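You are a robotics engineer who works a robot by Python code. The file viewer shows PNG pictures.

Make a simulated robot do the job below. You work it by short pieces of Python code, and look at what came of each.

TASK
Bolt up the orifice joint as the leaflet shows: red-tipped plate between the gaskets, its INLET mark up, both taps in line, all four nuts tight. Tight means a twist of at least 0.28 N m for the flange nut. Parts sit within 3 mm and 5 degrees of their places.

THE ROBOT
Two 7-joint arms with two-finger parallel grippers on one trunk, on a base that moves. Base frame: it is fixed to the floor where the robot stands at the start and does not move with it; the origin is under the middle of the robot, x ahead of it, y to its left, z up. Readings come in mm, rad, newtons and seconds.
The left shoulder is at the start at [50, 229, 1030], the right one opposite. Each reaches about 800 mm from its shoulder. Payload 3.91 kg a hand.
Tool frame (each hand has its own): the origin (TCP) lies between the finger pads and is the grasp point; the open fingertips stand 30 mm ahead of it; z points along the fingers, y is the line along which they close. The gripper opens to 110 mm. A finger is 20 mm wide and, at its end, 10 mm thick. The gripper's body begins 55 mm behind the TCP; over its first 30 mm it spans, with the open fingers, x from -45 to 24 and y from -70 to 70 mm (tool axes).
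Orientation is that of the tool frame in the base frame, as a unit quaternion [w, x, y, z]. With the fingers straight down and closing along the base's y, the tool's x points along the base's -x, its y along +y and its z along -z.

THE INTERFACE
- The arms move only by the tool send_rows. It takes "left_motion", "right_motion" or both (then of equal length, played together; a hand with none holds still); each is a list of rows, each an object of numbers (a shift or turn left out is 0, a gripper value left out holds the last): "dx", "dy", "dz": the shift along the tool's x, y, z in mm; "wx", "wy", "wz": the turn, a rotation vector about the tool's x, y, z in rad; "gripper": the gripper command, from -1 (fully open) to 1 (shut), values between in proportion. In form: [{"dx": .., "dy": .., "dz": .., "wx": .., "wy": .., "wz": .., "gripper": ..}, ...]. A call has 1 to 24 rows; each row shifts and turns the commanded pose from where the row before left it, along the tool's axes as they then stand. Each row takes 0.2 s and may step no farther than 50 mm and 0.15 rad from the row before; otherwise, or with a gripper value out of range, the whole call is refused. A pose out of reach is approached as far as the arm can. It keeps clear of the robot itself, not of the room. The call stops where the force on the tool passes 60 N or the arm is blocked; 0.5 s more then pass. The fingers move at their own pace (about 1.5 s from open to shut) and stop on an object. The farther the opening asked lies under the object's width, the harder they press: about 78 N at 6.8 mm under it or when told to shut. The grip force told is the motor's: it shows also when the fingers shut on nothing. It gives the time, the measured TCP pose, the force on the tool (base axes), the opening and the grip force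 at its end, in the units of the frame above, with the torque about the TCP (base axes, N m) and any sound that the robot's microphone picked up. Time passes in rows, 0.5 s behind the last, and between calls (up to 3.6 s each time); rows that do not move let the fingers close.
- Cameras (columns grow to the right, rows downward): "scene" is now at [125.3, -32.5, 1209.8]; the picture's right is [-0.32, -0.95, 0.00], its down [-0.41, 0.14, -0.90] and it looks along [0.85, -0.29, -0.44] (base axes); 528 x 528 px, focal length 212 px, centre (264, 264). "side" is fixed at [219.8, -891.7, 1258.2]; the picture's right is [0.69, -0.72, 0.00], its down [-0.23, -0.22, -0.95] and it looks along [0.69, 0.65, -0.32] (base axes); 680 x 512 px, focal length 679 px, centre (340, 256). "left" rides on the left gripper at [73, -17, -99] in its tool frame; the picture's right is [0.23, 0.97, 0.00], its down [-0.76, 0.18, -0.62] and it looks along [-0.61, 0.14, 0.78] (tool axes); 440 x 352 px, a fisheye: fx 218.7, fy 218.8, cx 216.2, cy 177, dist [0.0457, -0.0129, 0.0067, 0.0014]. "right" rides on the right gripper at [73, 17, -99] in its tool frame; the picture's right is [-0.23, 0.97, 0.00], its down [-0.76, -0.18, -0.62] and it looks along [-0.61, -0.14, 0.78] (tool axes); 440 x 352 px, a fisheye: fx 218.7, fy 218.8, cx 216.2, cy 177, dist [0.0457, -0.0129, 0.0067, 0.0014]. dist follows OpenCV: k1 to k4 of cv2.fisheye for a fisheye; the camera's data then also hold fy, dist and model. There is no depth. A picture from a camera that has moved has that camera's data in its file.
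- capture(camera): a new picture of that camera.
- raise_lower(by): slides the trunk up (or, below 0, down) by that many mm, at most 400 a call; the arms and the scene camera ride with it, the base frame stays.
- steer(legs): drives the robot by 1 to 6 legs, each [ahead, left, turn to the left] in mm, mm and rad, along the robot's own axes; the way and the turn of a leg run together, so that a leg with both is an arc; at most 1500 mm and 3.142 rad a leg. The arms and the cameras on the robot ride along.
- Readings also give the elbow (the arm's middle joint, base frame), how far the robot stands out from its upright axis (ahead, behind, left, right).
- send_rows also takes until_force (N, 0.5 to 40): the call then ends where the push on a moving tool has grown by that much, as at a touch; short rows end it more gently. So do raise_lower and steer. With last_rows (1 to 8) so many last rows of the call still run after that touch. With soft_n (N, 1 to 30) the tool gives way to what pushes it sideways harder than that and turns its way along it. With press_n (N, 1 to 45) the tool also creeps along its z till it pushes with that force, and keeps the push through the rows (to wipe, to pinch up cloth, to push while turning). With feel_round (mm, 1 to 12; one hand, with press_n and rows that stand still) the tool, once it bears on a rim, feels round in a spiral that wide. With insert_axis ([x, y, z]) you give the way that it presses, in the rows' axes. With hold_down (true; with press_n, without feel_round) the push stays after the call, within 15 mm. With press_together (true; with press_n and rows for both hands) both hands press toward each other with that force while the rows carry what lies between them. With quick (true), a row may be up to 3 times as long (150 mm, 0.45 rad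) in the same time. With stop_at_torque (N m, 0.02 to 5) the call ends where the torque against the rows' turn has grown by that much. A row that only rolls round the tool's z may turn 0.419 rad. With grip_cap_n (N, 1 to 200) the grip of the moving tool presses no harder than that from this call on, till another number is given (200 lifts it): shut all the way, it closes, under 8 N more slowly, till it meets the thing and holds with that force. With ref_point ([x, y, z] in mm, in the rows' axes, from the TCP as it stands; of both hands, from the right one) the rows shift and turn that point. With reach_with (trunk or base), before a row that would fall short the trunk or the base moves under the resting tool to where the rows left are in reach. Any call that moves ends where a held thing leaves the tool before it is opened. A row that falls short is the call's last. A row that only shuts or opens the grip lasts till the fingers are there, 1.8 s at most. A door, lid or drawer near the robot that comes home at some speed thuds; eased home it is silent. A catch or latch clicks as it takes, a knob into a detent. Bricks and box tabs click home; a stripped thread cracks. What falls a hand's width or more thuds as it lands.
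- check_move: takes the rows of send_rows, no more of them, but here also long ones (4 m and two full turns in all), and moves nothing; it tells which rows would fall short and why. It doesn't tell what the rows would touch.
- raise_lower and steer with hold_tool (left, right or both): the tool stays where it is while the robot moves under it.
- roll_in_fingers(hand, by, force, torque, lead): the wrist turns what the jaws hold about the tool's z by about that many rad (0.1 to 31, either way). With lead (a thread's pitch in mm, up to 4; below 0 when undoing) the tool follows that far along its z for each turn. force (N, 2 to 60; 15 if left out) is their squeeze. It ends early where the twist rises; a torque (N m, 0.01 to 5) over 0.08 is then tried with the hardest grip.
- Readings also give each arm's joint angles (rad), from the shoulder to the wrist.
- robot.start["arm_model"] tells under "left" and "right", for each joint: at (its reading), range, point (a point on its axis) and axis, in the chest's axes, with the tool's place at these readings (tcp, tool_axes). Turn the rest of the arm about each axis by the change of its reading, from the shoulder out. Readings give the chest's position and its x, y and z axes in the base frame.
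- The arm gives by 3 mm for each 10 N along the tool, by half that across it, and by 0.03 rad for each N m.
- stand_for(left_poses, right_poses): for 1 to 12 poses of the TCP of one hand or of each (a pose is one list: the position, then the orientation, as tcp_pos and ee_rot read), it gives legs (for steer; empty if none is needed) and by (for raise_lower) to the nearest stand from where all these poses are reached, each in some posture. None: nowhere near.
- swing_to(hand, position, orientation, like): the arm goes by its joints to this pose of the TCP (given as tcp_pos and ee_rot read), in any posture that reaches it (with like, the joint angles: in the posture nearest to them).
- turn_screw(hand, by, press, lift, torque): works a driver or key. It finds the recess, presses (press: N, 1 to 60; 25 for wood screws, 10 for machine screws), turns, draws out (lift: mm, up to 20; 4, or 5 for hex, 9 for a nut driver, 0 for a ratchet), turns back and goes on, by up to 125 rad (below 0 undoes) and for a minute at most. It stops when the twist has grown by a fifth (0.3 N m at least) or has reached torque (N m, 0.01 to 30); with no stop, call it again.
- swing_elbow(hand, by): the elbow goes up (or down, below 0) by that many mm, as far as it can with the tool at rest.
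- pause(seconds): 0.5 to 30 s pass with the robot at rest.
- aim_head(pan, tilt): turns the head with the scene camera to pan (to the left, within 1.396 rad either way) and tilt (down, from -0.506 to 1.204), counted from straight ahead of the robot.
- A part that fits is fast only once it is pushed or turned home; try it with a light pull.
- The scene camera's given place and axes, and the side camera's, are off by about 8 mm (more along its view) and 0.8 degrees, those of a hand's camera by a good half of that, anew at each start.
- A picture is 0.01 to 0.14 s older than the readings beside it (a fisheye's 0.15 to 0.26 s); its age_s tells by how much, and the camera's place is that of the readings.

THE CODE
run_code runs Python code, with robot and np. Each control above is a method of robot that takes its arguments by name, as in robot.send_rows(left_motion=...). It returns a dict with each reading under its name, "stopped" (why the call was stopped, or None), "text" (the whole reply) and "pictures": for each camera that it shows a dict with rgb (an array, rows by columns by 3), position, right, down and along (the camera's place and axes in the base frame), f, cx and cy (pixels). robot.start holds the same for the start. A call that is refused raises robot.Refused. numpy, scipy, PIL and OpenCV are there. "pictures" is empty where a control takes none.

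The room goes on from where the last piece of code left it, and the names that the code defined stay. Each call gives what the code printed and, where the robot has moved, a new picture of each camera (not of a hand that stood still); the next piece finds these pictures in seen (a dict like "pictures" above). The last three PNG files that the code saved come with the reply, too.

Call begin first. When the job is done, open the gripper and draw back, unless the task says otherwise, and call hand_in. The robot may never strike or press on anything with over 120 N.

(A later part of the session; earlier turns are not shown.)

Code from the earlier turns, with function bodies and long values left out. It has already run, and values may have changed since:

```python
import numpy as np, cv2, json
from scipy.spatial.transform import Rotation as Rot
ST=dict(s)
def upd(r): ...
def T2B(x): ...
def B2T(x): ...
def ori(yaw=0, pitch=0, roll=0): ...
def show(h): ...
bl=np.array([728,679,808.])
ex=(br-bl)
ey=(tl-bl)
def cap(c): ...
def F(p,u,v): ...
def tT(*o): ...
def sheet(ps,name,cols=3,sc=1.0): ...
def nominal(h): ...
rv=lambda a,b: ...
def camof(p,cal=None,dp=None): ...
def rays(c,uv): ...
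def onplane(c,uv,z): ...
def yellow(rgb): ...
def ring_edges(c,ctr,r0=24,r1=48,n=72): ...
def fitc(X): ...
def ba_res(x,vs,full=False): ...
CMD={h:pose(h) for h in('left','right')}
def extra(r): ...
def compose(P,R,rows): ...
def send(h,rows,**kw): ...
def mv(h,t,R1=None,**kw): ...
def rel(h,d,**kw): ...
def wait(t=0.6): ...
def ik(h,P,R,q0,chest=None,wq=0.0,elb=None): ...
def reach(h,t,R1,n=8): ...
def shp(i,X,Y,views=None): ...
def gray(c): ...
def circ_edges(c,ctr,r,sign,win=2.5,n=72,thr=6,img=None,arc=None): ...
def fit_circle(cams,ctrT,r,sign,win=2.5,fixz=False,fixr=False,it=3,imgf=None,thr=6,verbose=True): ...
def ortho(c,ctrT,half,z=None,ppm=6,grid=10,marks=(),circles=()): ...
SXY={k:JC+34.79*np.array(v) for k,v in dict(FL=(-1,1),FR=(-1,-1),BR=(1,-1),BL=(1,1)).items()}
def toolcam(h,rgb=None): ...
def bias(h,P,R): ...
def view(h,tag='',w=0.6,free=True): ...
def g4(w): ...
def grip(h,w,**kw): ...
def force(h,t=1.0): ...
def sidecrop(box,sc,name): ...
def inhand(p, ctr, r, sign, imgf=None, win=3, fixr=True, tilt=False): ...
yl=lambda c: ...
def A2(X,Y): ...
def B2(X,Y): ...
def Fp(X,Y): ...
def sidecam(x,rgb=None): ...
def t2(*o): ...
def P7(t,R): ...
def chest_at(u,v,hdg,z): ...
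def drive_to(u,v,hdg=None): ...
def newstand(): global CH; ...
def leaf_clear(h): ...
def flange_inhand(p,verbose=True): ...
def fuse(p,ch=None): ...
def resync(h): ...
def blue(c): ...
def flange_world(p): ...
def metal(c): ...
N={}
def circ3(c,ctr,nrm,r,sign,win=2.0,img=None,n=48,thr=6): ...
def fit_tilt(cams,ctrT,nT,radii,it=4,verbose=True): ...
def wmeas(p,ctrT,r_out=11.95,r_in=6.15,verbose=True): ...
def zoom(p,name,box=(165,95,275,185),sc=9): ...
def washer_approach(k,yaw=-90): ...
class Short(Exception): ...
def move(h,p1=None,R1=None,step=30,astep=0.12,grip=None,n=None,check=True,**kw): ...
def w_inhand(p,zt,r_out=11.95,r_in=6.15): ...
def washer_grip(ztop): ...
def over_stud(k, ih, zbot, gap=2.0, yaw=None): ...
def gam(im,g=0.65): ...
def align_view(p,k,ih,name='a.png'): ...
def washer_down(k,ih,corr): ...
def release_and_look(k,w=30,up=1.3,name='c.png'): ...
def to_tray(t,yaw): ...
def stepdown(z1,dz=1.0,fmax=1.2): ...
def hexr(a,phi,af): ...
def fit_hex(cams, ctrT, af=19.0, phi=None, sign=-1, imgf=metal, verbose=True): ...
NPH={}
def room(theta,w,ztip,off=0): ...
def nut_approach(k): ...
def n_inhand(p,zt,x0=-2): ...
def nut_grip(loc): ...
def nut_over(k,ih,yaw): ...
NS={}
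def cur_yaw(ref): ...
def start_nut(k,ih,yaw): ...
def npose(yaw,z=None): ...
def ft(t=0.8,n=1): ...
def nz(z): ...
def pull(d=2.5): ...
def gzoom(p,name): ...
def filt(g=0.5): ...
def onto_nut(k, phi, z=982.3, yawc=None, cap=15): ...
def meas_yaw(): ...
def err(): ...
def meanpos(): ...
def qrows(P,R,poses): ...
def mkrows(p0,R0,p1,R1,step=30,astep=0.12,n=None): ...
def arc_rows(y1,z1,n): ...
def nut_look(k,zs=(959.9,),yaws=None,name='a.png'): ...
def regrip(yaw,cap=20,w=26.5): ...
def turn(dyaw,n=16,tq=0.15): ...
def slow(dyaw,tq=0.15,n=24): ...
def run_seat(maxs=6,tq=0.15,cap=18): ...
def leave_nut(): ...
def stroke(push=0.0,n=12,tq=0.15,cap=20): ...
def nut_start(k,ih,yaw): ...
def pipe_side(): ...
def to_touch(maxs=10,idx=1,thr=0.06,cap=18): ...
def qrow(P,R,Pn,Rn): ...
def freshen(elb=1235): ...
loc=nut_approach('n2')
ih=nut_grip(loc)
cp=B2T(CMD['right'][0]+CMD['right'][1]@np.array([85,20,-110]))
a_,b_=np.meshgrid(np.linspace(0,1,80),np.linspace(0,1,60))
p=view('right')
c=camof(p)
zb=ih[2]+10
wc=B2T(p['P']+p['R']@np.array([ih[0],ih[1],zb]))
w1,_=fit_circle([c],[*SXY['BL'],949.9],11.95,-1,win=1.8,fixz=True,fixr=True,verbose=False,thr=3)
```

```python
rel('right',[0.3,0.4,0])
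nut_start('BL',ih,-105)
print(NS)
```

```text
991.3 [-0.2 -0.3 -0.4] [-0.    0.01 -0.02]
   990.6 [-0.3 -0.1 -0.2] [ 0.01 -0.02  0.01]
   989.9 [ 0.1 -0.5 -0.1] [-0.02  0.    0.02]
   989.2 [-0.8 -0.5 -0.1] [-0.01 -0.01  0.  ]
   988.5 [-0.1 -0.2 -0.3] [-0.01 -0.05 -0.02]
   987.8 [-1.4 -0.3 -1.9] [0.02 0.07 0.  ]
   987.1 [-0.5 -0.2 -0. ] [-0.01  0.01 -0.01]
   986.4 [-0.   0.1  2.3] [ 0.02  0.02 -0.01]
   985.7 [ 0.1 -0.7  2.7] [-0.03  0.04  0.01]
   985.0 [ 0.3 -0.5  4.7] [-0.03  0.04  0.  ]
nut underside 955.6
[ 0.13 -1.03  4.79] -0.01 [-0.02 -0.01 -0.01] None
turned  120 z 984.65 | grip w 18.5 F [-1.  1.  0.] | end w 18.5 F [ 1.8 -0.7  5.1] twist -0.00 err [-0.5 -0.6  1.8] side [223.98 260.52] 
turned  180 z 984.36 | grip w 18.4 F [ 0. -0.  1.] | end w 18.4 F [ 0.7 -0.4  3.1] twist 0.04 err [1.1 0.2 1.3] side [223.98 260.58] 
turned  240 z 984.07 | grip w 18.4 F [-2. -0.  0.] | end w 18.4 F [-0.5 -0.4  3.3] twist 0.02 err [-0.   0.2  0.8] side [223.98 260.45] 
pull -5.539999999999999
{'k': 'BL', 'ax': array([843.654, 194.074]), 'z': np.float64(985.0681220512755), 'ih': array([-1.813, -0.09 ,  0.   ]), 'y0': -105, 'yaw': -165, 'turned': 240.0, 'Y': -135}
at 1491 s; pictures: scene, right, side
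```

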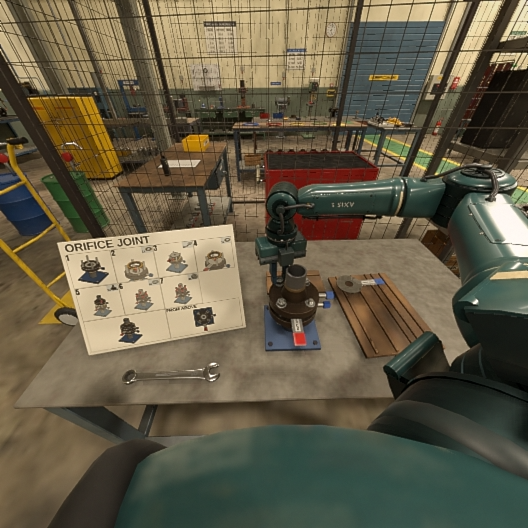

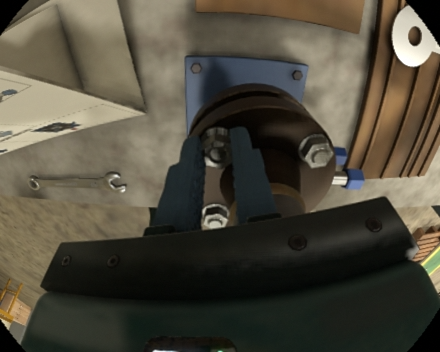

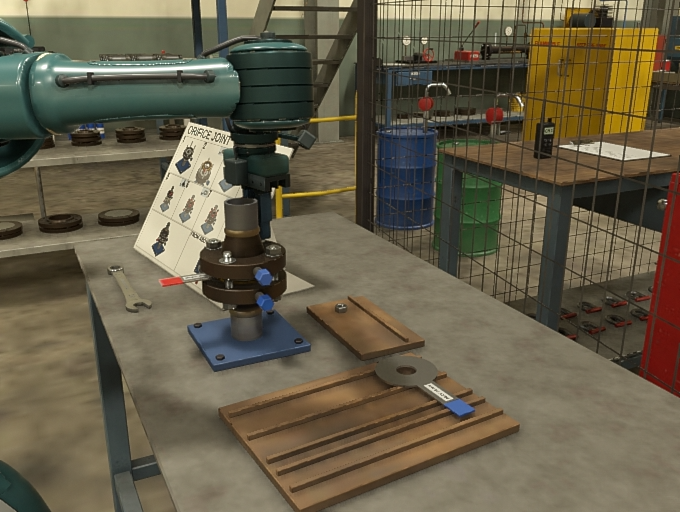

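```python
for i in range(15):
    r,F_,m=stroke()
    if r['stopped'] or m>0.1: break
print(NS)
```

```text
turned  300 z 984.78 | grip w 18.3 F [-3. -1.  0.] | end w 18.3 F [ 0.1 -0.8 -0.4] twist -0.01 err [ 0.1  1.2 -1.3] side [223.97 260.6 ] 
turned  360 z 984.48 | grip w 18.5 F [-2. -0.  0.] | end w 18.4 F [-0.1 -0.5 -0.1] twist -0.01 err [-0.  -0.9 -0.4] side [223.97 260.53] 
turned  420 z 984.19 | grip w 18.4 F [-2.  0.  1.] | end w 18.4 F [-0.1 -0.4  0.2] twist -0.06 err [-0.2  0.6 -0.6] side [223.98 260.63] 
turned  480 z 983.90 | grip w 18.6 F [0. 1. 0.] | end w 18.6 F [ 0.1 -0.4  0.1] twist -0.06 err [1.1 0.3 1.2] side [223.98 260.55] 
turned  540 z 983.61 | grip w 18.3 F [-3.  1.  0.] | end w 18.3 F [-0.9  0.5 -0. ] twist -0.04 err [ 0.  -0.8 -1. ] side [223.97 260.45] 
turned  600 z 983.32 | grip w 18.2 F [-0.  0.  0.] | end w 18.2 F [ 0.3 -0.1  0.1] twist -0.05 err [ 0.1 -0.   0.2] side [223.96 260.49] 
turned  660 z 983.03 | grip w 18.3 F [-2.  1.  0.] | end w 18.3 F [0.2 0.1 0.2] twist -0.03 err [-0.3 -0.4  0.4] side [223.96 260.45] 
turned  720 z 982.73 | grip w 18.3 F [-3. -0.  1.] | end w 18.3 F [-0.2 -0.7  3. ] twist 0.01 err [ 0.5 -0.4  0.1] side [223.95 260.44] 
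turned  780 z 982.44 | grip w 18.4 F [-2. -1. -0.] | end w 18.4 F [ 0.2 -0.1  0. ] twist 0.02 err [ 0.   0.9 -1.5] side [223.95 260.67] 
turned  840 z 982.15 | grip w 18.4 F [-0. -0. -0.] | end w 18.4 F [ 0.4 -0.3  0.4] twist -0.01 err [ 0.  -0.6  0.3] side [223.96 260.9 ] 
turned  900 z 981.86 | grip w 18.3 F [-2. -0. -0.] | end w 18.3 F [-0.  -0.5 -0.2] twist -0.01 err [ 0.1 -0.3 -0.5] side [223.95 260.69] 
turned  960 z 981.57 | grip w 18.6 F [ 0. -0. -0.] | end w 18.6 F [-0.1 -0.8 -0. ] twist -0.05 err [-1.3  0.7 -0.2] side [223.95 260.52] 
turned 1020 z 981.28 | grip w 18.1 F [-4.  0. -1.] | end w 18.1 F [ 0.2 -0.6  0. ] twist 0.02 err [-0.8 -0.8 -0.4] side [223.95 260.58] 
turned 1080 z 981.20 | grip w 18.5 F [-0.  1. -0.] | end w 18.5 F [-0.1 -0.9 -0. ] twist -0.03 err [ 0.  -0.3  0.3] side [223.96 260.5 ] 
turned 1140 z 981.20 | grip w 18.3 F [-0.  3.  0.] | end w 18.3 F [ 2.9 -0.4  0.6] twist 0.02 err [-0.3 -0.4 -0.9] side [223.96 260.65] 
{'k': 'BL', 'ax': array([843.654, 194.074]), 'z': 981.2, 'ih': array([-1.813, -0.09 ,  0.   ]), 'y0': -105, 'yaw': -165, 'turned': 1140.0, 'Y': -135}
at 1604 s; pictures: scene, right, side
```

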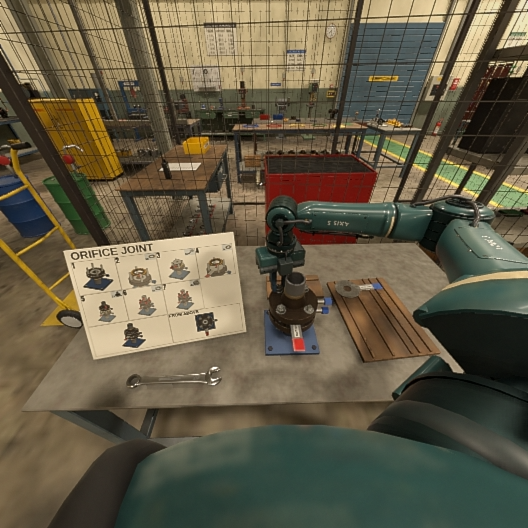

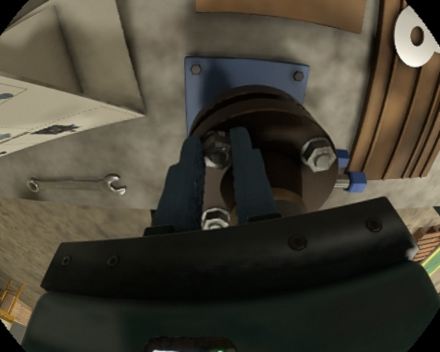

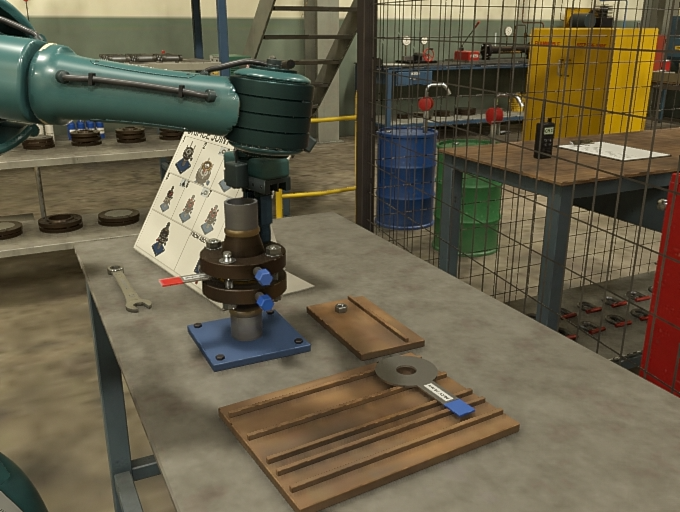

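```python
show('right'); print(ST.get('chest_pos'), [k for k in ST.keys()])
NS['zmin']=981.0
print(to_touch(maxs=5,idx=0,thr=0.07)); print(NS)
```

```text
right T [845.7 194.4 980.5] z [ 0.003 -0.001 -1.   ] y [ 0.255 -0.967  0.002] F [ 3.2 -0.3  0. ] M [-0.01  0.01  0.02] w 18.3 g 20.4 q [1.335, 1.052, -1.431, 1.895, -1.705, 1.548, 1.101] elb [ 761.  -94. 1182.] stop None
None ['stopped', 'text', 'clock', 'left_tcp_pos', 'left_ee_rot', 'left_wrist_force', 'left_wrist_torque', 'left_width', 'left_finger_force', 'left_joint angles', 'left_elbow', 'right_tcp_pos', 'right_ee_rot', 'right_wrist_force', 'right_wrist_torque', 'right_width', 'right_finger_force', 'right_joint angles', 'right_elbow', 'trunk travel left (down, up)', 'robot x, y, heading', 'stands out', 'chest position', 'chest axes', 'head pan, tilt', 'pictures', 'arm_model', "left joints allow a turn about the tool's z of", "right joints allow a turn about the tool's z of", 'stops so far', 'stopped in leg 2', 'left_mean force', 'right_mean force', 'right hand out of reach, approached as far as the arm can', 'stopped in row 5 (right hand)', 'stopped in row 4 (right hand)', 'stopped in row 3 (right hand)']
  yaw -135.0 (meas -134.8) turned 1170 w 18.5 g 20 F [ 0.2 -0.2 -0.2] twist -0.017  err [ 0.9  0.1 -0.5]
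     side [223.96 257.18]
  yaw -165.0 (meas -164.8) turned 1200 w 18.5 g 20 F [ 0.  -0.1 -0.2] twist -0.017  err [-0.4 -0.4  0.7]
     side [223.95 260.66]
  yaw -135.0 (meas -134.8) turned 1230 w 18.7 g 20 F [ 0.2 -0.3  0. ] twist -0.004  err [ 1.3  0.4 -0.5]
     side [223.95 257.18]
  yaw -165.0 (meas -164.8) turned 1260 w 18.7 g 20 F [-1.1  0.2 -2.9] twist -0.002  err [-0.7  0.2 -0.4]
     side [223.95 260.73]
  yaw -135.0 (meas -135.1) turned 1290 w 18.2 g 20 F [-3.5 -0.1 -0. ] twist 0.018  err [-0.7 -0.7 -0.2]
     side [223.97 257.17]
False
{'k': 'BL', 'ax': array([843.654, 194.074]), 'z': 981.0, 'ih': array([-1.813, -0.09 ,  0.   ]), 'y0': -105, 'yaw': -135, 'turned': 1290.0, 'Y': -135, 'zmin': 981.0}
at 1643 s; pictures: scene, right, side
```

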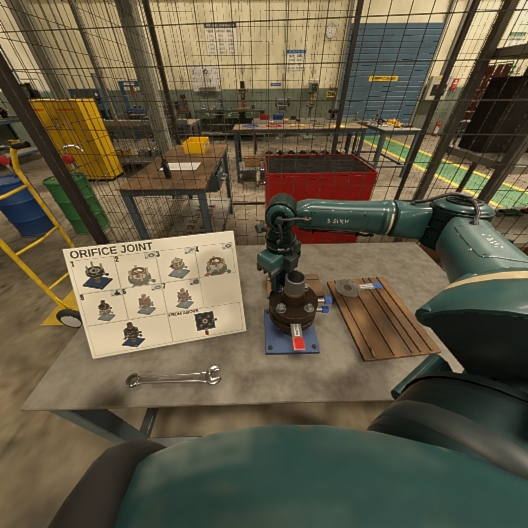

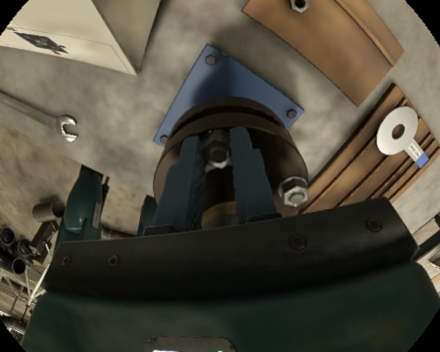

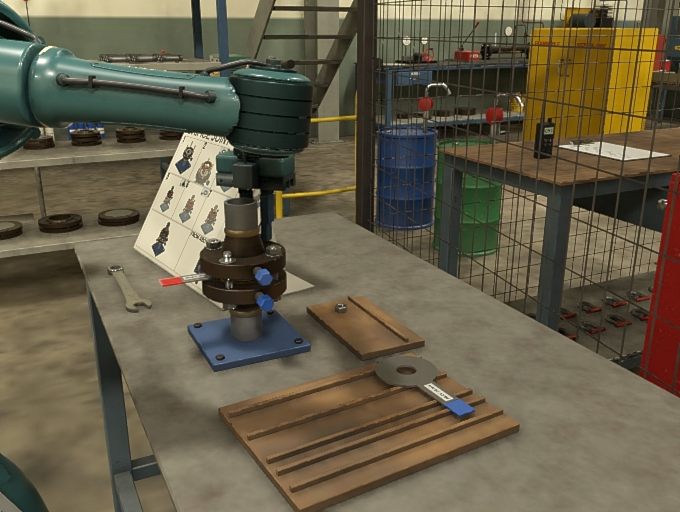

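```python
r,m=slow(30,0.12,16); print(pipe_side())
leave_nut(); freshen(); print(pipe_side(), ST['chest position'])
print(N['n1'],NPH['n1'])
loc=nut_approach('n1')
```

```text
yaw -165.0 (meas -164.9) turned 1320 w 18.2 g 21 F [-2.7 -0.4 -0.1] twist 0.050  err [-1.2  0.7 -0.8]
[223.98 260.67]
{'BR': np.float64(14.391494884148926), 'FL': np.float64(16.556333984662785), 'BL': np.float64(45.12402736112557)}
right T [ 846.3  194.9 1071.2] z [ 0.005 -0.003 -1.   ] y [ 0.261 -0.965  0.004] F [0.4 0.1 0.1] M [-0.01 -0.01 -0.02] w 27.1 g 0.0 q [1.782, 1.049, -1.628, 1.885, -1.436, 1.66, 1.096] elb [ 762.  -93. 1232.] stop None
[223.98 257.11] [386.4, 92.5, 1198.0]
[979.351 177.23  821.886] 15.81980923063648
hex [980.06 177.67] phi 14.8 af 18.79 score 9.0
  corr [0.46 0.53]
right T [979.5 179.3 843.7] z [-0.008  0.002 -1.   ] y [ 0.962  0.273 -0.007] F [ 0.3  0.1 -0.5] M [ 0.    0.   -0.01] w 30.5 g 0.1 q [1.306, 0.803, -1.681, 1.134, -1.609, 1.223, -0.974] elb [ 786.  -24. 1138.] stop None
hex [980.01 177.66] phi 15.6 af 18.74 score 9.9
  nut in tool [-1.98 -0.01 21.84]
at 1666 s; pictures: scene, right, side, a.png
```

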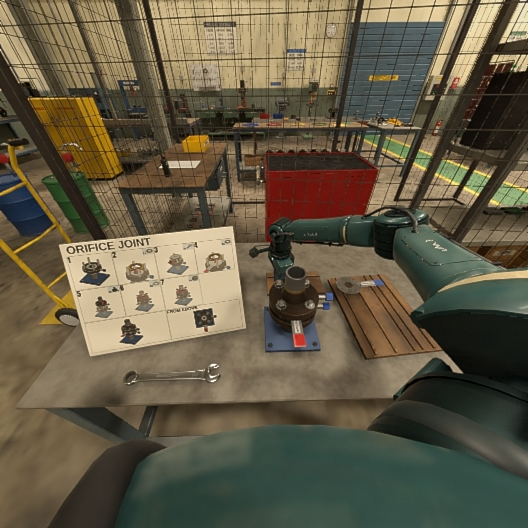

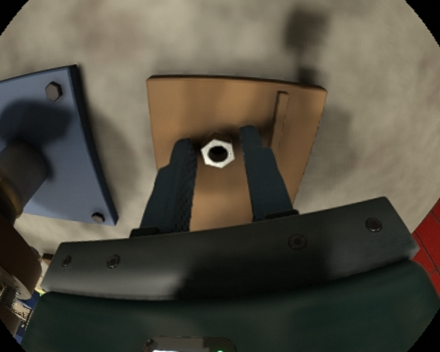

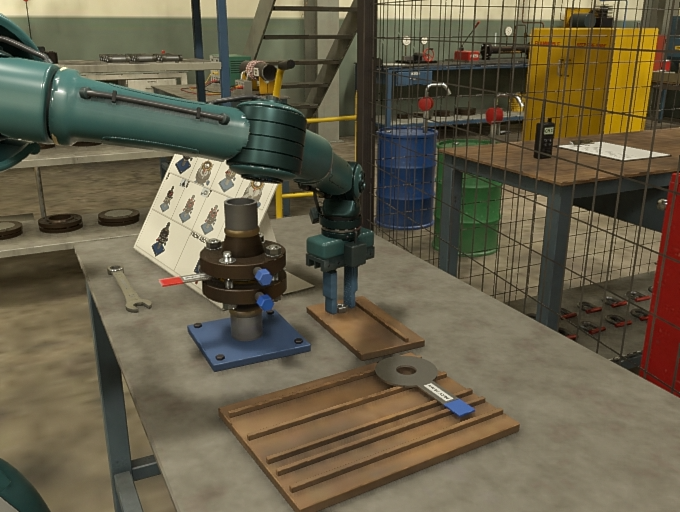

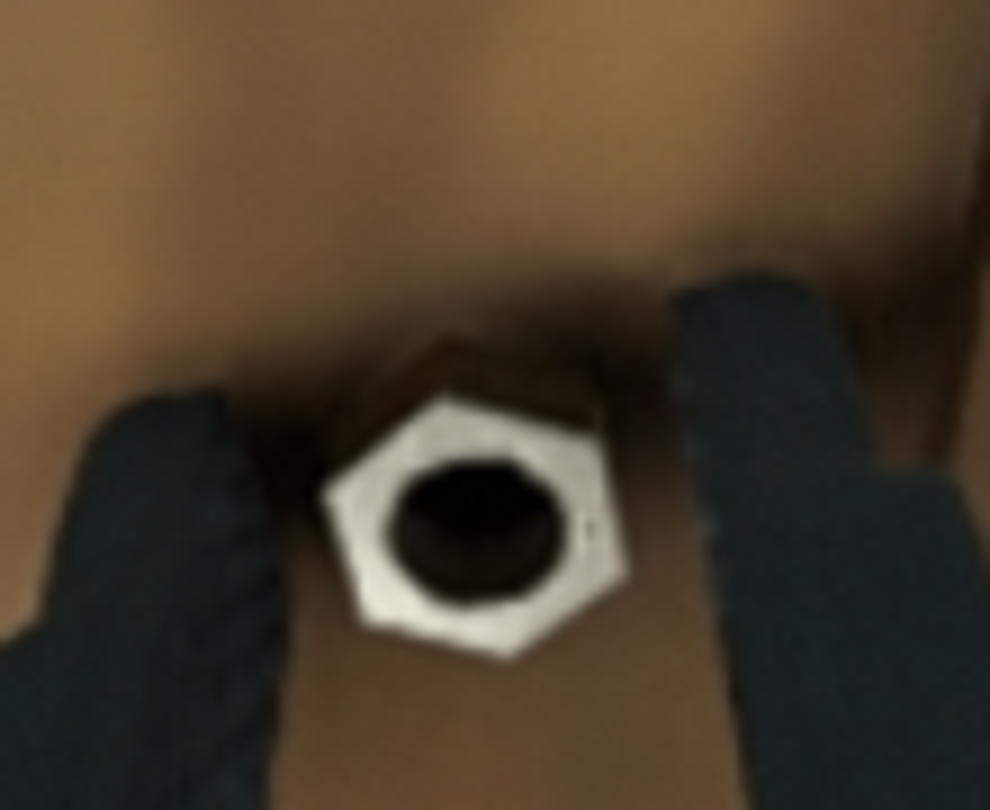

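```python
ih=nut_grip(loc); print(ih)
print(robot.start['arm_model']['right'].keys() if isinstance(robot.start['arm_model']['right'],dict) else '')
print([j['range'] for j in robot.start['arm_model']['right']['joints']] if 'joints' in robot.start['arm_model']['right'] else robot.start['arm_model']['right'])
```

```text
nut in hand hex [-1.89 -0.15] rot -0.3 hole [-1.82 -0.03 21.84] 6.3
right T [979.7 179.1 859.1] z [-0.006  0.001 -1.   ] y [ 0.963  0.27  -0.006] F [-0.3 -0.2 -0.6] M [-0.04  0.   -0.02] w 18.3 g 15.4 q [1.33, 0.819, -1.676, 1.164, -1.607, 1.251, -0.963] elb [ 783.  -26. 1144.] stop None
[-1.856 -0.09  21.842]
dict_keys(['at', 'range', 'point', 'axis', 'slides', 'tcp', 'tool_axes'])
{'at': [-0.15429, 2.37068, 0.76847, 1.786, -0.66218, 1.77954, -2.43386], 'range': [[-1.15192, 2.96706], [-0.40143, 2.56563], [-2.56563, 2.56563], [0.03491, 2.51327], [-2.86234, 2.86234], [-2.00713, 2.00713], [-3.00197, 3.00197]], 'point': [[50.0, -164.6, 0.0], [50.0, -229.0, 0.0], [60.2, -293.8, 65.9], [99.9, -435.1, 227.1], [176.7, -385.5, 262.5], [328.3, -255.8, 305.0], [328.4, -255.7, 250.0]], 'axis': [[0.0, -1.0, 0.0], [-0.9881, 0.0, 0.1536], [0.1102, -0.6968, 0.7087], [-0.6098, 0.5157, 0.6019], [0.7432, 0.6358, 0.2083], [-0.6501, 0.7598, 0.0006], [0.0004, 0.0011, -1.0]], 'slides': [False, False, False, False, False, False, False], 'tcp': [328.4, -255.6, 115.0], 'tool_axes': [[-1.0, -0.0001, -0.0004], [-0.0001, 1.0, 0.0011], [0.0004, 0.0011, -1.0]]}
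at 1670 s; pictures: scene, right, side, b.png
```

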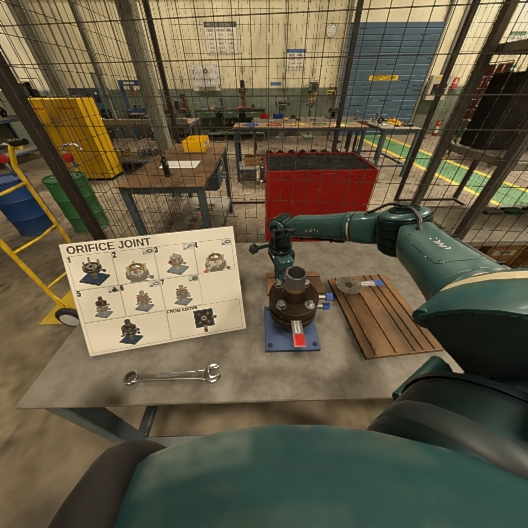

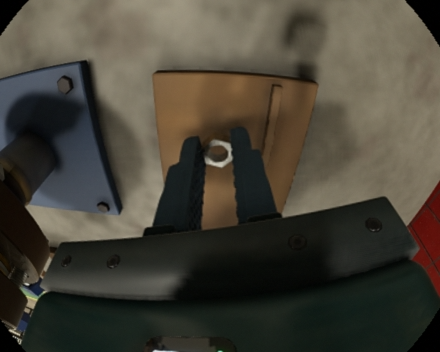

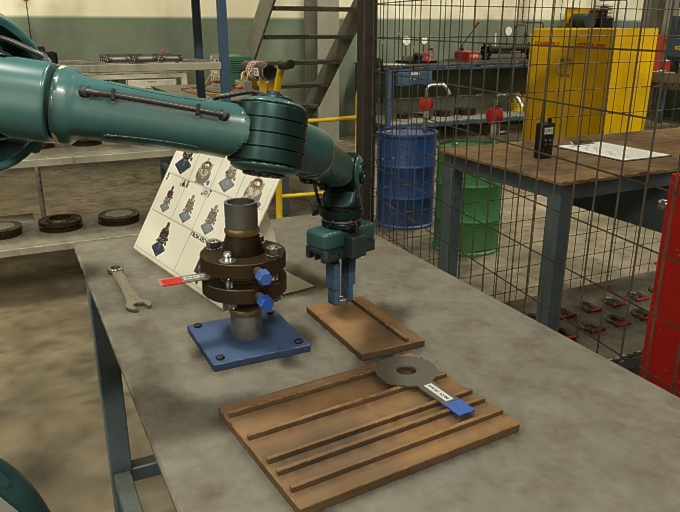

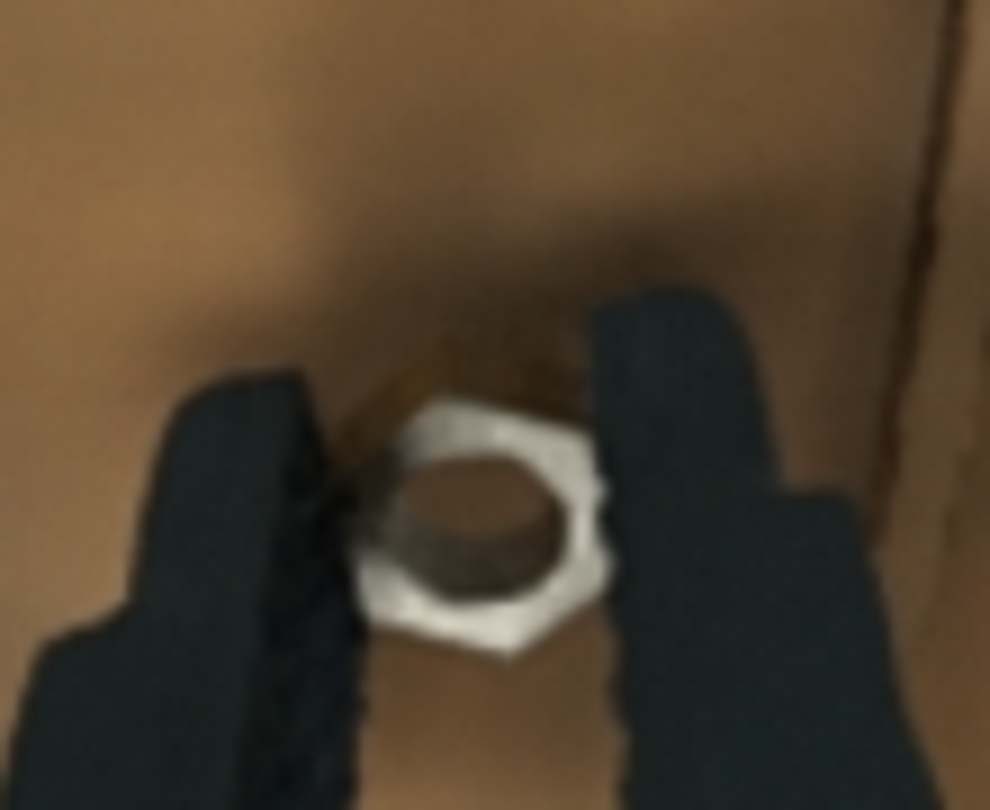

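```python
c=B2T(CMD['right'][0]); mv('right',[c[0],c[1],1072],step=25); view('right'); show('right')
freshen()
mv('right',[*SXY['FR'],1072],ori(-10)); mv('right',[*SXY['FR'],1072],ori(45)); p=view('right'); show('right')
print(ST["right joints allow a turn about the tool's z of"])
for yaw in (70,73,75,78):
    P0,R0=CMD['right']; rows=mkrows(P0,R0,T2B([*SXY['FR'],985]),ori(yaw),30,0.12)
    print(yaw,robot.check_move(right_motion=rows)['text'][:300])
```

```text
right T [ 977.7  181.6 1074.5] z [-0.006  0.001 -1.   ] y [ 0.963  0.27  -0.006] F [ 0.9 -0.7  0.1] M [ 0.01 -0.02 -0.01] w 18.3 g 15.3 q [1.681, 0.888, -1.545, 1.283, -1.529, 1.702, -0.923] elb [ 780.  -47. 1223.] stop None
right T [ 978.8  179.3 1073.1] z [-0.005  0.003 -1.   ] y [ 0.963  0.27  -0.004] F [-0.2 -0.1 -0.8] M [-0.02 -0.02  0.04] w 18.3 g 15.4 q [1.681, 0.888, -1.543, 1.283, -1.531, 1.702, -0.923] elb [ 786.  -46. 1225.] stop None
right T [ 773.7  123.5 1071.4] z [ 0.001  0.003 -1.   ] y [-0.707  0.707  0.002] F [ 0.3  0.5 -0.4] M [ 0.02 -0.    0.01] w 18.3 g 15.7 q [1.597, 1.347, -1.368, 2.244, -1.422, 1.742, -2.494] elb [ 713. -166. 1207.] stop None
[5.411, -0.524]
70 every row is in reach
73 every row is in reach
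75 every row is in reach
78 right hand would fall short: row 5 (row 5: joint 7 at its end (1 is at the shoulder); short by 10.0 mm and 0.07 rad; another posture of the arm reaches the last pose; with reach_with the robot looks for a place from which the rows are in reach)
at 1681 s; pictures: scene, right, side
```

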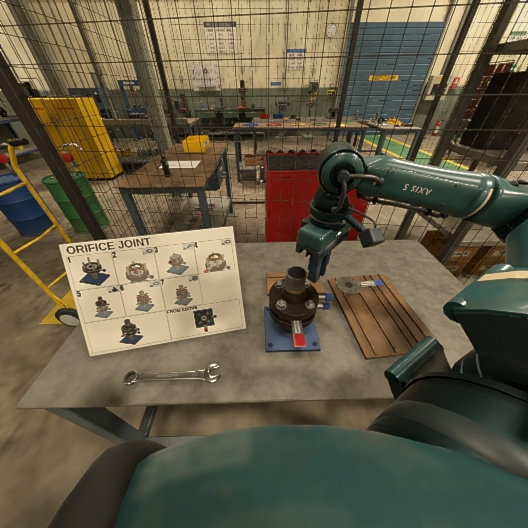

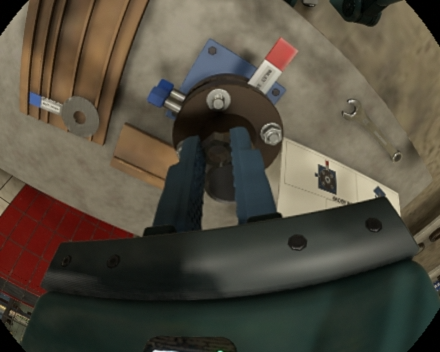

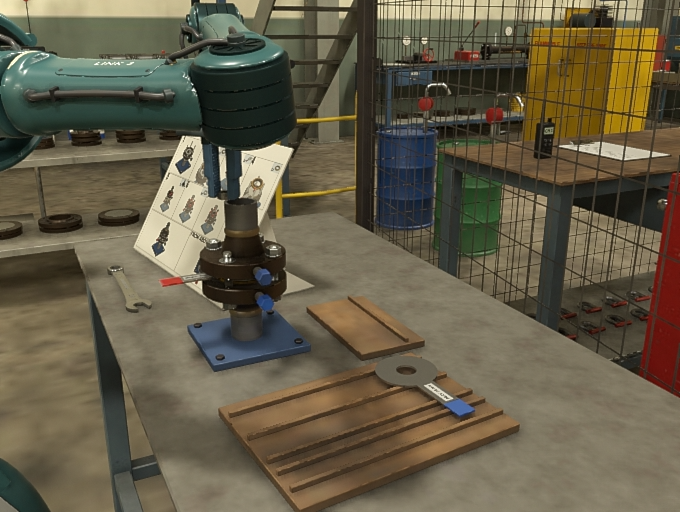

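```python
p=nut_over('FR',ih,71)
```

```text
gap 35 nut axis-model [0.34 0.12] z 995.2 stud seen-model [ 0.8  -0.11] washer seen-model [-0.15  0.73] tilt [ 0.002 -0.001 -1.   ]
gap 20 nut axis-model [ 0.23 -0.2 ] z 979.8 stud seen-model [0.89 0.99] washer seen-model [-0.39  0.47] tilt [ 0.002 -0.001 -1.   ]
gap 2.5 nut axis-model [ 0.28 -0.38] z 962.2 stud seen-model [1.1  1.65] washer seen-model [-0.59  0.87] tilt [ 0.001 -0.002 -1.   ]
right T [772.6 122.  993.6] z [ 0.003  0.    -1.   ] y [-0.945  0.326 -0.003] F [-0.3  0.3  0. ] M [ 0.04  0.01 -0.01] w 18.3 g 15.4 q [1.41, 1.37, -1.443, 2.269, -1.614, 1.571, -2.96] elb [ 709. -171. 1184.] stop None
at 1688 s; pictures: scene, right, side, a.png
```

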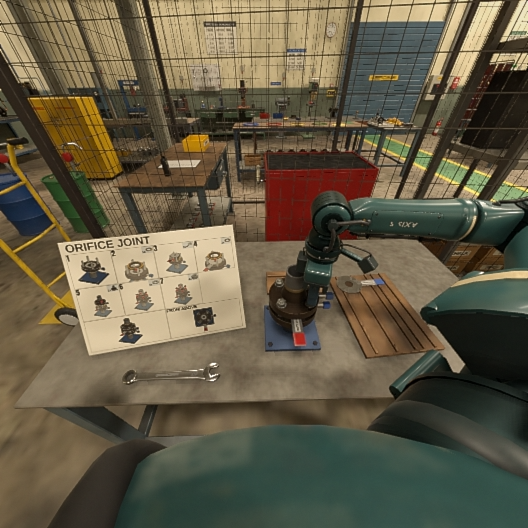

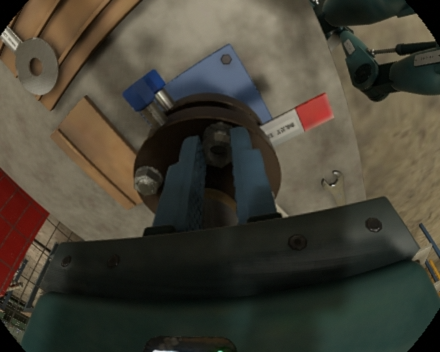

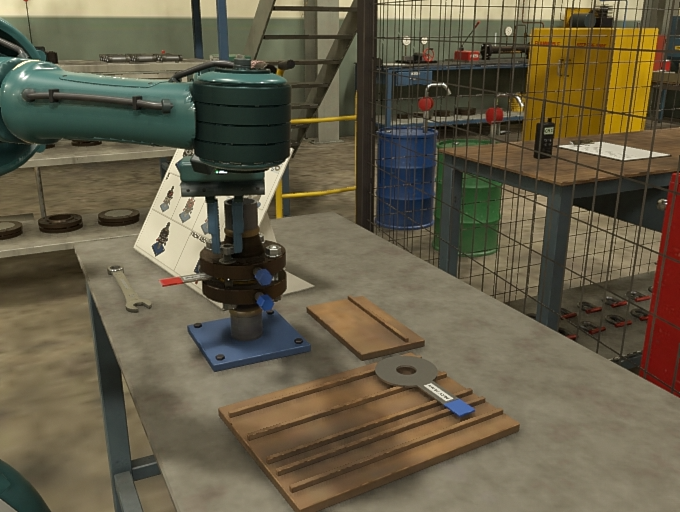

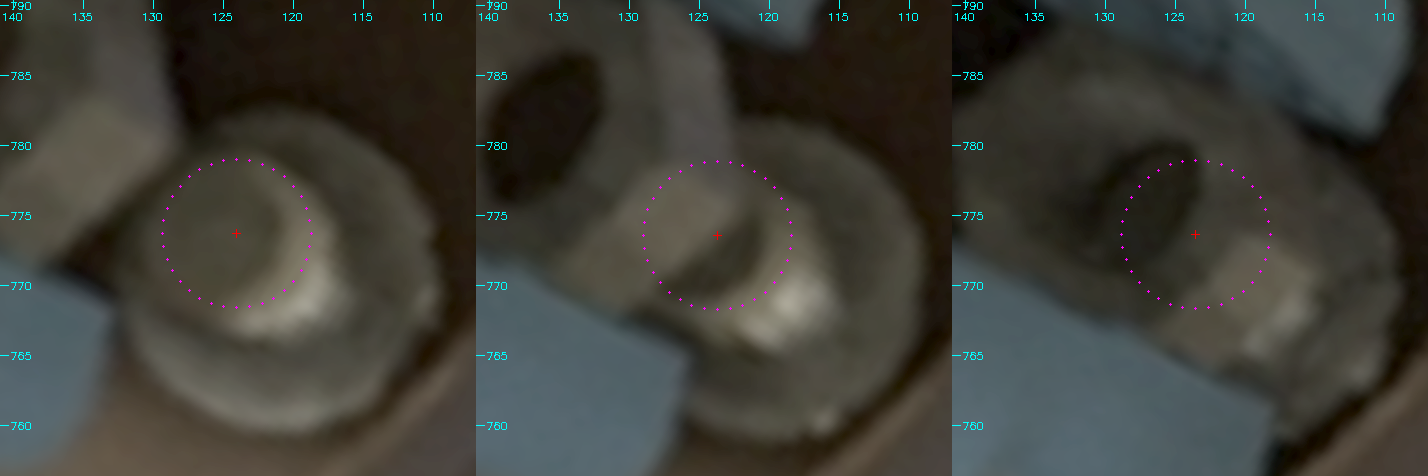

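```python
rel('right',[-0.5,1.0,0]); p=view('right'); zb=ih[2]+10
wc=B2T(p['P']+p['R']@np.array([ih[0],ih[1],zb])); print(wc[:2]-SXY['FR'])
nut_start('FR',ih,71); print(NS); show('right')
```

```text
[-0.372  0.611]
   991.6 [ 0.1  0.1 -0.3] [-0.01  0.02 -0.02]
   990.9 [-0.  -0.3 -0.3] [0.01 0.   0.  ]
   990.2 [ 0.1 -0.2  0. ] [-0.    0.01  0.01]
   989.5 [ 0.4 -0.3 -0.3] [ 0.   -0.03  0.02]
   988.8 [ 0.4 -0.4 -0.2] [-0.02 -0.01  0.03]
   988.1 [ 0.9 -0.6 -0.6] [-0.04 -0.04 -0.02]
   987.4 [ 0.1 -0.7  2.4] [-0.1  -0.01  0.01]
   986.7 [ 0.2 -0.8  2.5] [-0.04  0.   -0.03]
   986.0 [ 0.  -0.5  5. ] [-0.05  0.05 -0.01]
nut underside 955.6
[ 0.4  -2.87  5.31] 0.01 [-0.08  0.    0.  ] None
turned  120 z 985.60 | grip w 18.4 F [ 0. -0.  0.] | end w 18.4 F [-0.1 -2.8  3.5] twist 0.02 err [1.2 0.3 1.1] side [221.88 257.09] 
turned  180 z 985.31 | grip w 18.1 F [1. 0. 1.] | end w 18.1 F [ 0.1 -2.8  3.1] twist 0.06 err [ 0.5  0.6 -0.1] side [222.03 257.1 ] 
turned  240 z 985.02 | grip w 18.3 F [ 0. -1.  1.] | end w 18.3 F [ 0.7 -0.2  2.8] twist 0.04 err [ 1.  -0.4  0.8] side [222.14 257.1 ] 
pull -6.009999999999999
{'k': 'FR', 'ax': array([772.928, 124.78 ]), 'z': np.float64(986.0165680110726), 'ih': array([-1.856, -0.09 ,  0.   ]), 'y0': 71, 'yaw': 11, 'turned': 240.0, 'Y': 41}
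right T [772.  124.1 985.9] z [ 0.006  0.002 -1.   ] y [-0.191  0.982  0.   ] F [-1.6 -0.9  0.3] M [-0.04  0.04 -0.01] w 18.3 g 20.9 q [1.328, 1.361, -1.393, 2.272, -1.653, 1.557, -1.902] elb [ 709. -169. 1181.] stop None
at 1730 s; pictures: scene, right, side
```

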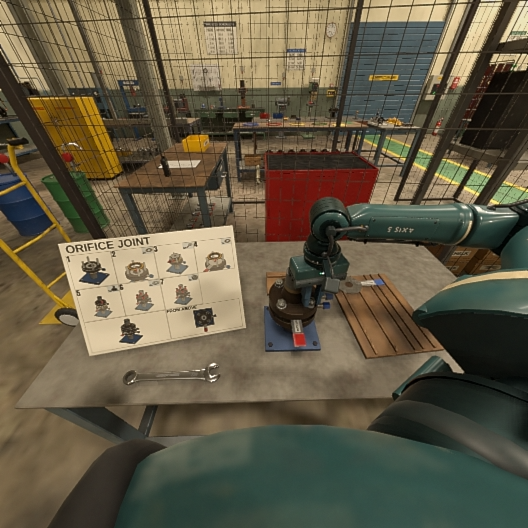

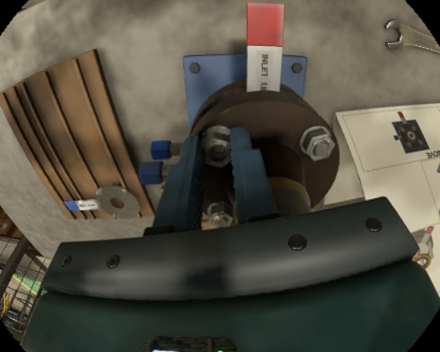

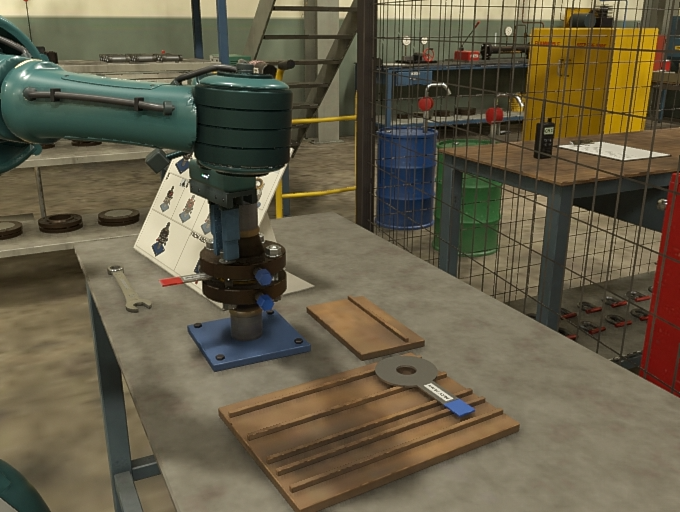

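```python
NS['ih']=np.array([-2.8,-0.09,0.])
for i in range(15):
    r,F_,m=stroke()
    if r['stopped'] or m>0.1: break
print(NS); show('right')
```

```text
turned  300 z 985.72 | grip w 18.4 F [ 0. -0.  0.] | end w 18.4 F [2.7 0.  0.2] twist 0.04 err [ 1.5 -0.1 -0.6] side [221.72 257.09] 
turned  360 z 985.43 | grip w 18.3 F [-1. -0.  0.] | end w 18.3 F [ 0.1 -0.5  0.3] twist -0.02 err [ 0.2  0.7 -1.7] side [221.41 257.09] 
turned  420 z 985.14 | grip w 18.2 F [ 1. -0.  1.] | end w 18.2 F [3.4 0.2 0. ] twist 0.03 err [ 0.4  0.5 -1.8] side [221.41 257.1 ] 
turned  480 z 984.85 | grip w 18.2 F [ 0.  0. -1.] | end w 18.3 F [2.8 0.3 0.2] twist 0.03 err [-0.1  0.1 -0.7] side [221.06 257.1 ] 
turned  540 z 984.56 | grip w 18.5 F [ 1.  1. -0.] | end w 18.5 F [-0.4 -2.9 -0.2] twist -0.00 err [-0.  -0.5 -1.1] side [221.31 257.1 ] 
turned  600 z 984.27 | grip w 18.4 F [ 1.  0. -0.] | end w 18.4 F [ 0.  -0.4  0.5] twist -0.01 err [ 1.   0.1 -1.2] side [221.  257.1] 
turned  660 z 983.97 | grip w 18.1 F [ 0. -0.  1.] | end w 18.1 F [ 0.3 -2.6  0.8] twist -0.04 err [ 1.2 -1.4  0.2] side [221.36 257.1 ] 
turned  720 z 983.68 | grip w 18.4 F [-0.  0. -1.] | end w 18.4 F [-0.9 -3.1 -0.1] twist 0.03 err [-0.2 -0.4 -1.7] side [221.01 257.1 ] 
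turned  780 z 983.39 | grip w 18.1 F [ 1. -0.  0.] | end w 18.1 F [-0.5 -3.   0.5] twist 0.01 err [ 1.1 -1.4 -0.9] side [221.56 257.1 ] 
turned  840 z 983.10 | grip w 18.1 F [-1.  0. -1.] | end w 18.0 F [ 0.1 -3.1  2.9] twist 0.02 err [ 0.9 -0.9  0.8] side [221.  257.1] 
turned  900 z 982.81 | grip w 18.1 F [ 0. -1. -0.] | end w 18.1 F [0.6 0.3 0.1] twist -0.00 err [-0.1 -1.4 -0.3] side [221.43 257.1 ] 
turned  960 z 982.52 | grip w 18.2 F [-0. -0.  0.] | end w 18.2 F [ 0.  -0.2  2.6] twist -0.01 err [ 0.2 -1.   0.4] side [221.  257.1] 
turned 1020 z 982.22 | grip w 18.2 F [-1.  0. -1.] | end w 18.2 F [ 2.8 -0.6  0.4] twist 0.00 err [ 1.6 -0.7 -0.8] side [221.  257.1] 
turned 1080 z 981.93 | grip w 18.5 F [ 0. -0.  0.] | end w 18.5 F [ 0.  -3.3  0.7] twist 0.01 err [ 1.6 -0.2  0.1] side [227.43 257.1 ] 
turned 1140 z 981.64 | grip w 18.5 F [ 1. -1.  0.] | end w 18.5 F [ 2.7 -0.1  0. ] twist 0.03 err [ 0.9 -0.5 -0.3] side [227.06 257.1 ] 
{'k': 'FR', 'ax': array([772.928, 124.78 ]), 'z': np.float64(981.6415680110732), 'ih': array([-2.8 , -0.09,  0.  ]), 'y0': 71, 'yaw': 11, 'turned': 1140.0, 'Y': 41}
right T [772.  123.8 981.1] z [ 0.007 -0.002 -1.   ] y [-0.187  0.982 -0.003] F [3.7 0.1 0.1] M [-0.04  0.    0.03] w 18.5 g 20.6 q [1.101, 1.344, -1.216, 2.269, -1.721, 1.559, -1.899] elb [ 706. -168. 1180.] stop None
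at 1843 s; pictures: scene, right, side
```

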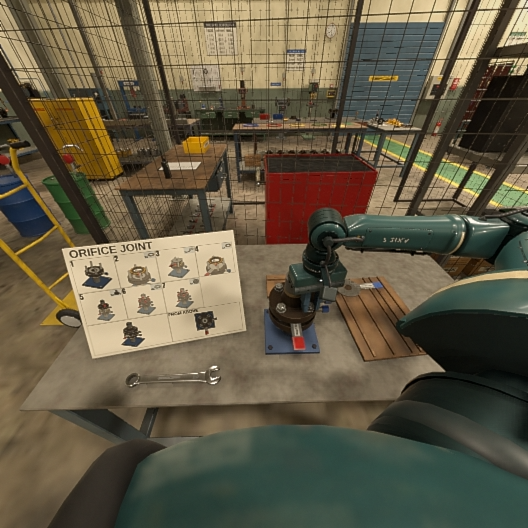

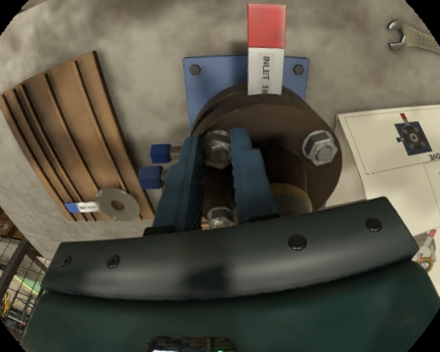

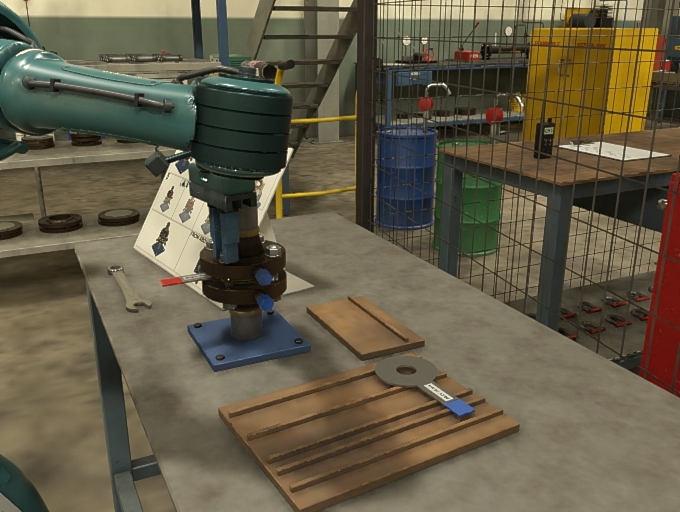

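```python
NS['zmin']=981.0
print(to_touch(maxs=7,idx=1,thr=0.07)); print(NS, ST['chest position'])
```

```text
yaw 41.0 (meas 40.9) turned 1170 w 18.3 g 21 F [-0.3 -2.7  0.4] twist 0.025  err [ 0.6 -0.7  0.2]
     side [224.11 257.08]
  yaw 11.0 (meas 11.0) turned 1200 w 18.3 g 20 F [ 0.1 -0.  -0. ] twist 0.000  err [ 0.1 -0.7 -0.2]
     side [226.32 257.1 ]
  yaw 41.0 (meas 41.1) turned 1230 w 18.3 g 21 F [-0.5 -0.   0.1] twist -0.004  err [ 0.7 -1.3 -0.6]
     side [224.11 257.07]
  yaw 11.0 (meas 11.0) turned 1260 w 18.3 g 20 F [-0.3 -3.   0.2] twist 0.008  err [ 0.2  0.  -0.2]
     side [226.88 257.1 ]
  yaw 41.0 (meas 41.1) turned 1290 w 18.5 g 21 F [-0.2  0.1 -0. ] twist 0.016  err [ 1.  -1.  -0.5]
     side [224.12 257.07]
  yaw 11.0 (meas 11.3) turned 1320 w 18.5 g 21 F [-0.1  0.2  0.3] twist 0.013  err [ 0.3 -1.2 -0.9]
     side [226.58 257.1 ]
  >> stopped in row 13 (right hand): the torque grew by the amount asked; the commanded pose is now the measured one
  yaw 50.9 (meas 51.0) turned 1340 w 18.1 g 21 F [-0.1 -0.4 -0.2] twist -0.003 STOP err [-0.4 -0.3  0.2]
     side [224.1  257.07]
True
{'k': 'FR', 'ax': array([772.928, 124.78 ]), 'z': 981.0, 'ih': array([-2.8 , -0.09,  0.  ]), 'y0': 71, 'yaw': np.float64(50.85964728672681), 'turned': np.float64(1340.1403527132732), 'Y': 41, 'zmin': 981.0} [387.0, 92.5, 1212.5]
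at 1895 s; pictures: scene, right, side
```

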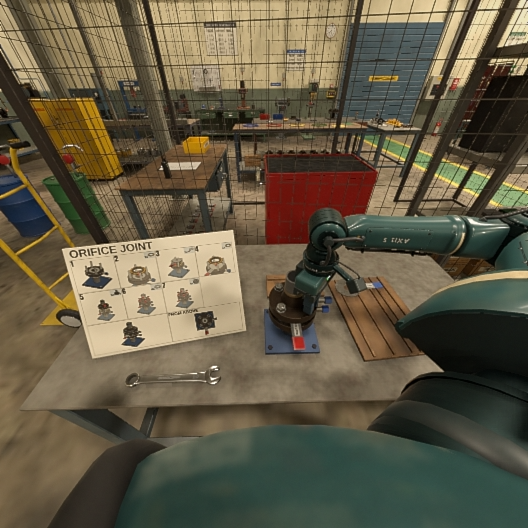

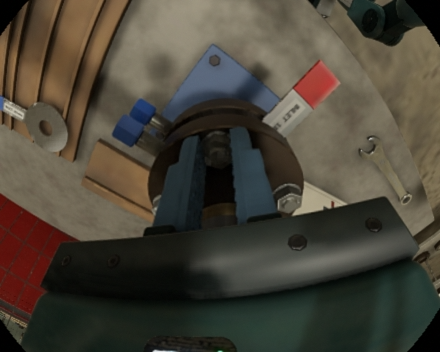

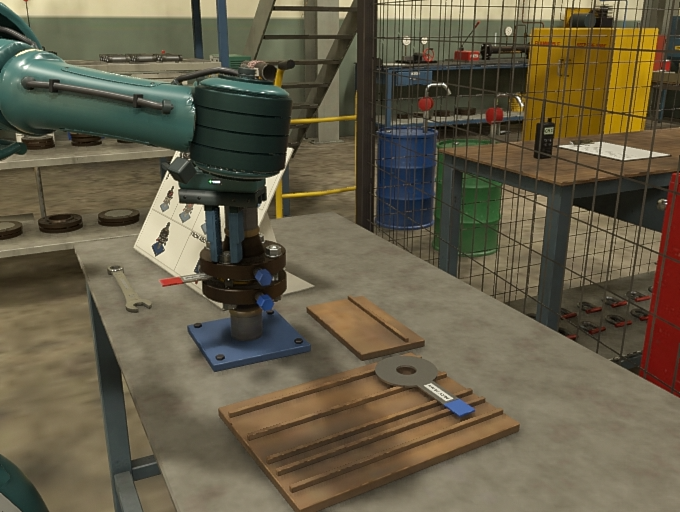

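```python
def probe(target,step=2.0,maxdeg=30,nread=3):
    tot=0
    while tot<maxdeg and NS['yaw']-step>=NS['Y']-30.5:
        r=turn(step,2,None); tot+=step; F_,m,M=ft(0.6,nread)
        print('  cmd %.1f meas %.1f w %.1f g %.0f F'%(NS['yaw'],meas_yaw(),ST['right_width'],ST['right_finger_force']),F_.round(1),'twist %.3f'%m,'Mz %.3f'%M[2])
        assert np.linalg.norm(F_)<14
        if m>target: return m
    return m
probe(0.18,2,16)
print(pipe_side())
```

```text
cmd 48.9 meas 48.8 w 18.1 g 21 F [ 2.1 -2.6  0.1] twist 0.023 Mz 0.013
  cmd 46.9 meas 47.0 w 18.1 g 21 F [ 2.  -2.8  0.1] twist 0.036 Mz 0.027
  cmd 44.9 meas 45.0 w 18.1 g 21 F [ 2.  -2.4  0. ] twist 0.075 Mz 0.067
  cmd 42.9 meas 43.0 w 18.1 g 20 F [ 2.2 -2.5  0. ] twist 0.079 Mz 0.070
  cmd 40.9 meas 41.0 w 18.1 g 20 F [ 2.1 -2.6  0. ] twist 0.083 Mz 0.073
  cmd 38.9 meas 38.9 w 18.1 g 21 F [ 2.  -3.1  0.5] twist 0.050 Mz 0.040
  cmd 36.9 meas 37.2 w 18.1 g 21 F [ 2.  -3.   0.2] twist 0.060 Mz 0.050
  cmd 34.9 meas 35.0 w 18.1 g 20 F [ 2.3 -2.4  0.2] twist 0.079 Mz 0.070
[224.25 257.08]
at 1913 s; pictures: scene, right, side
```

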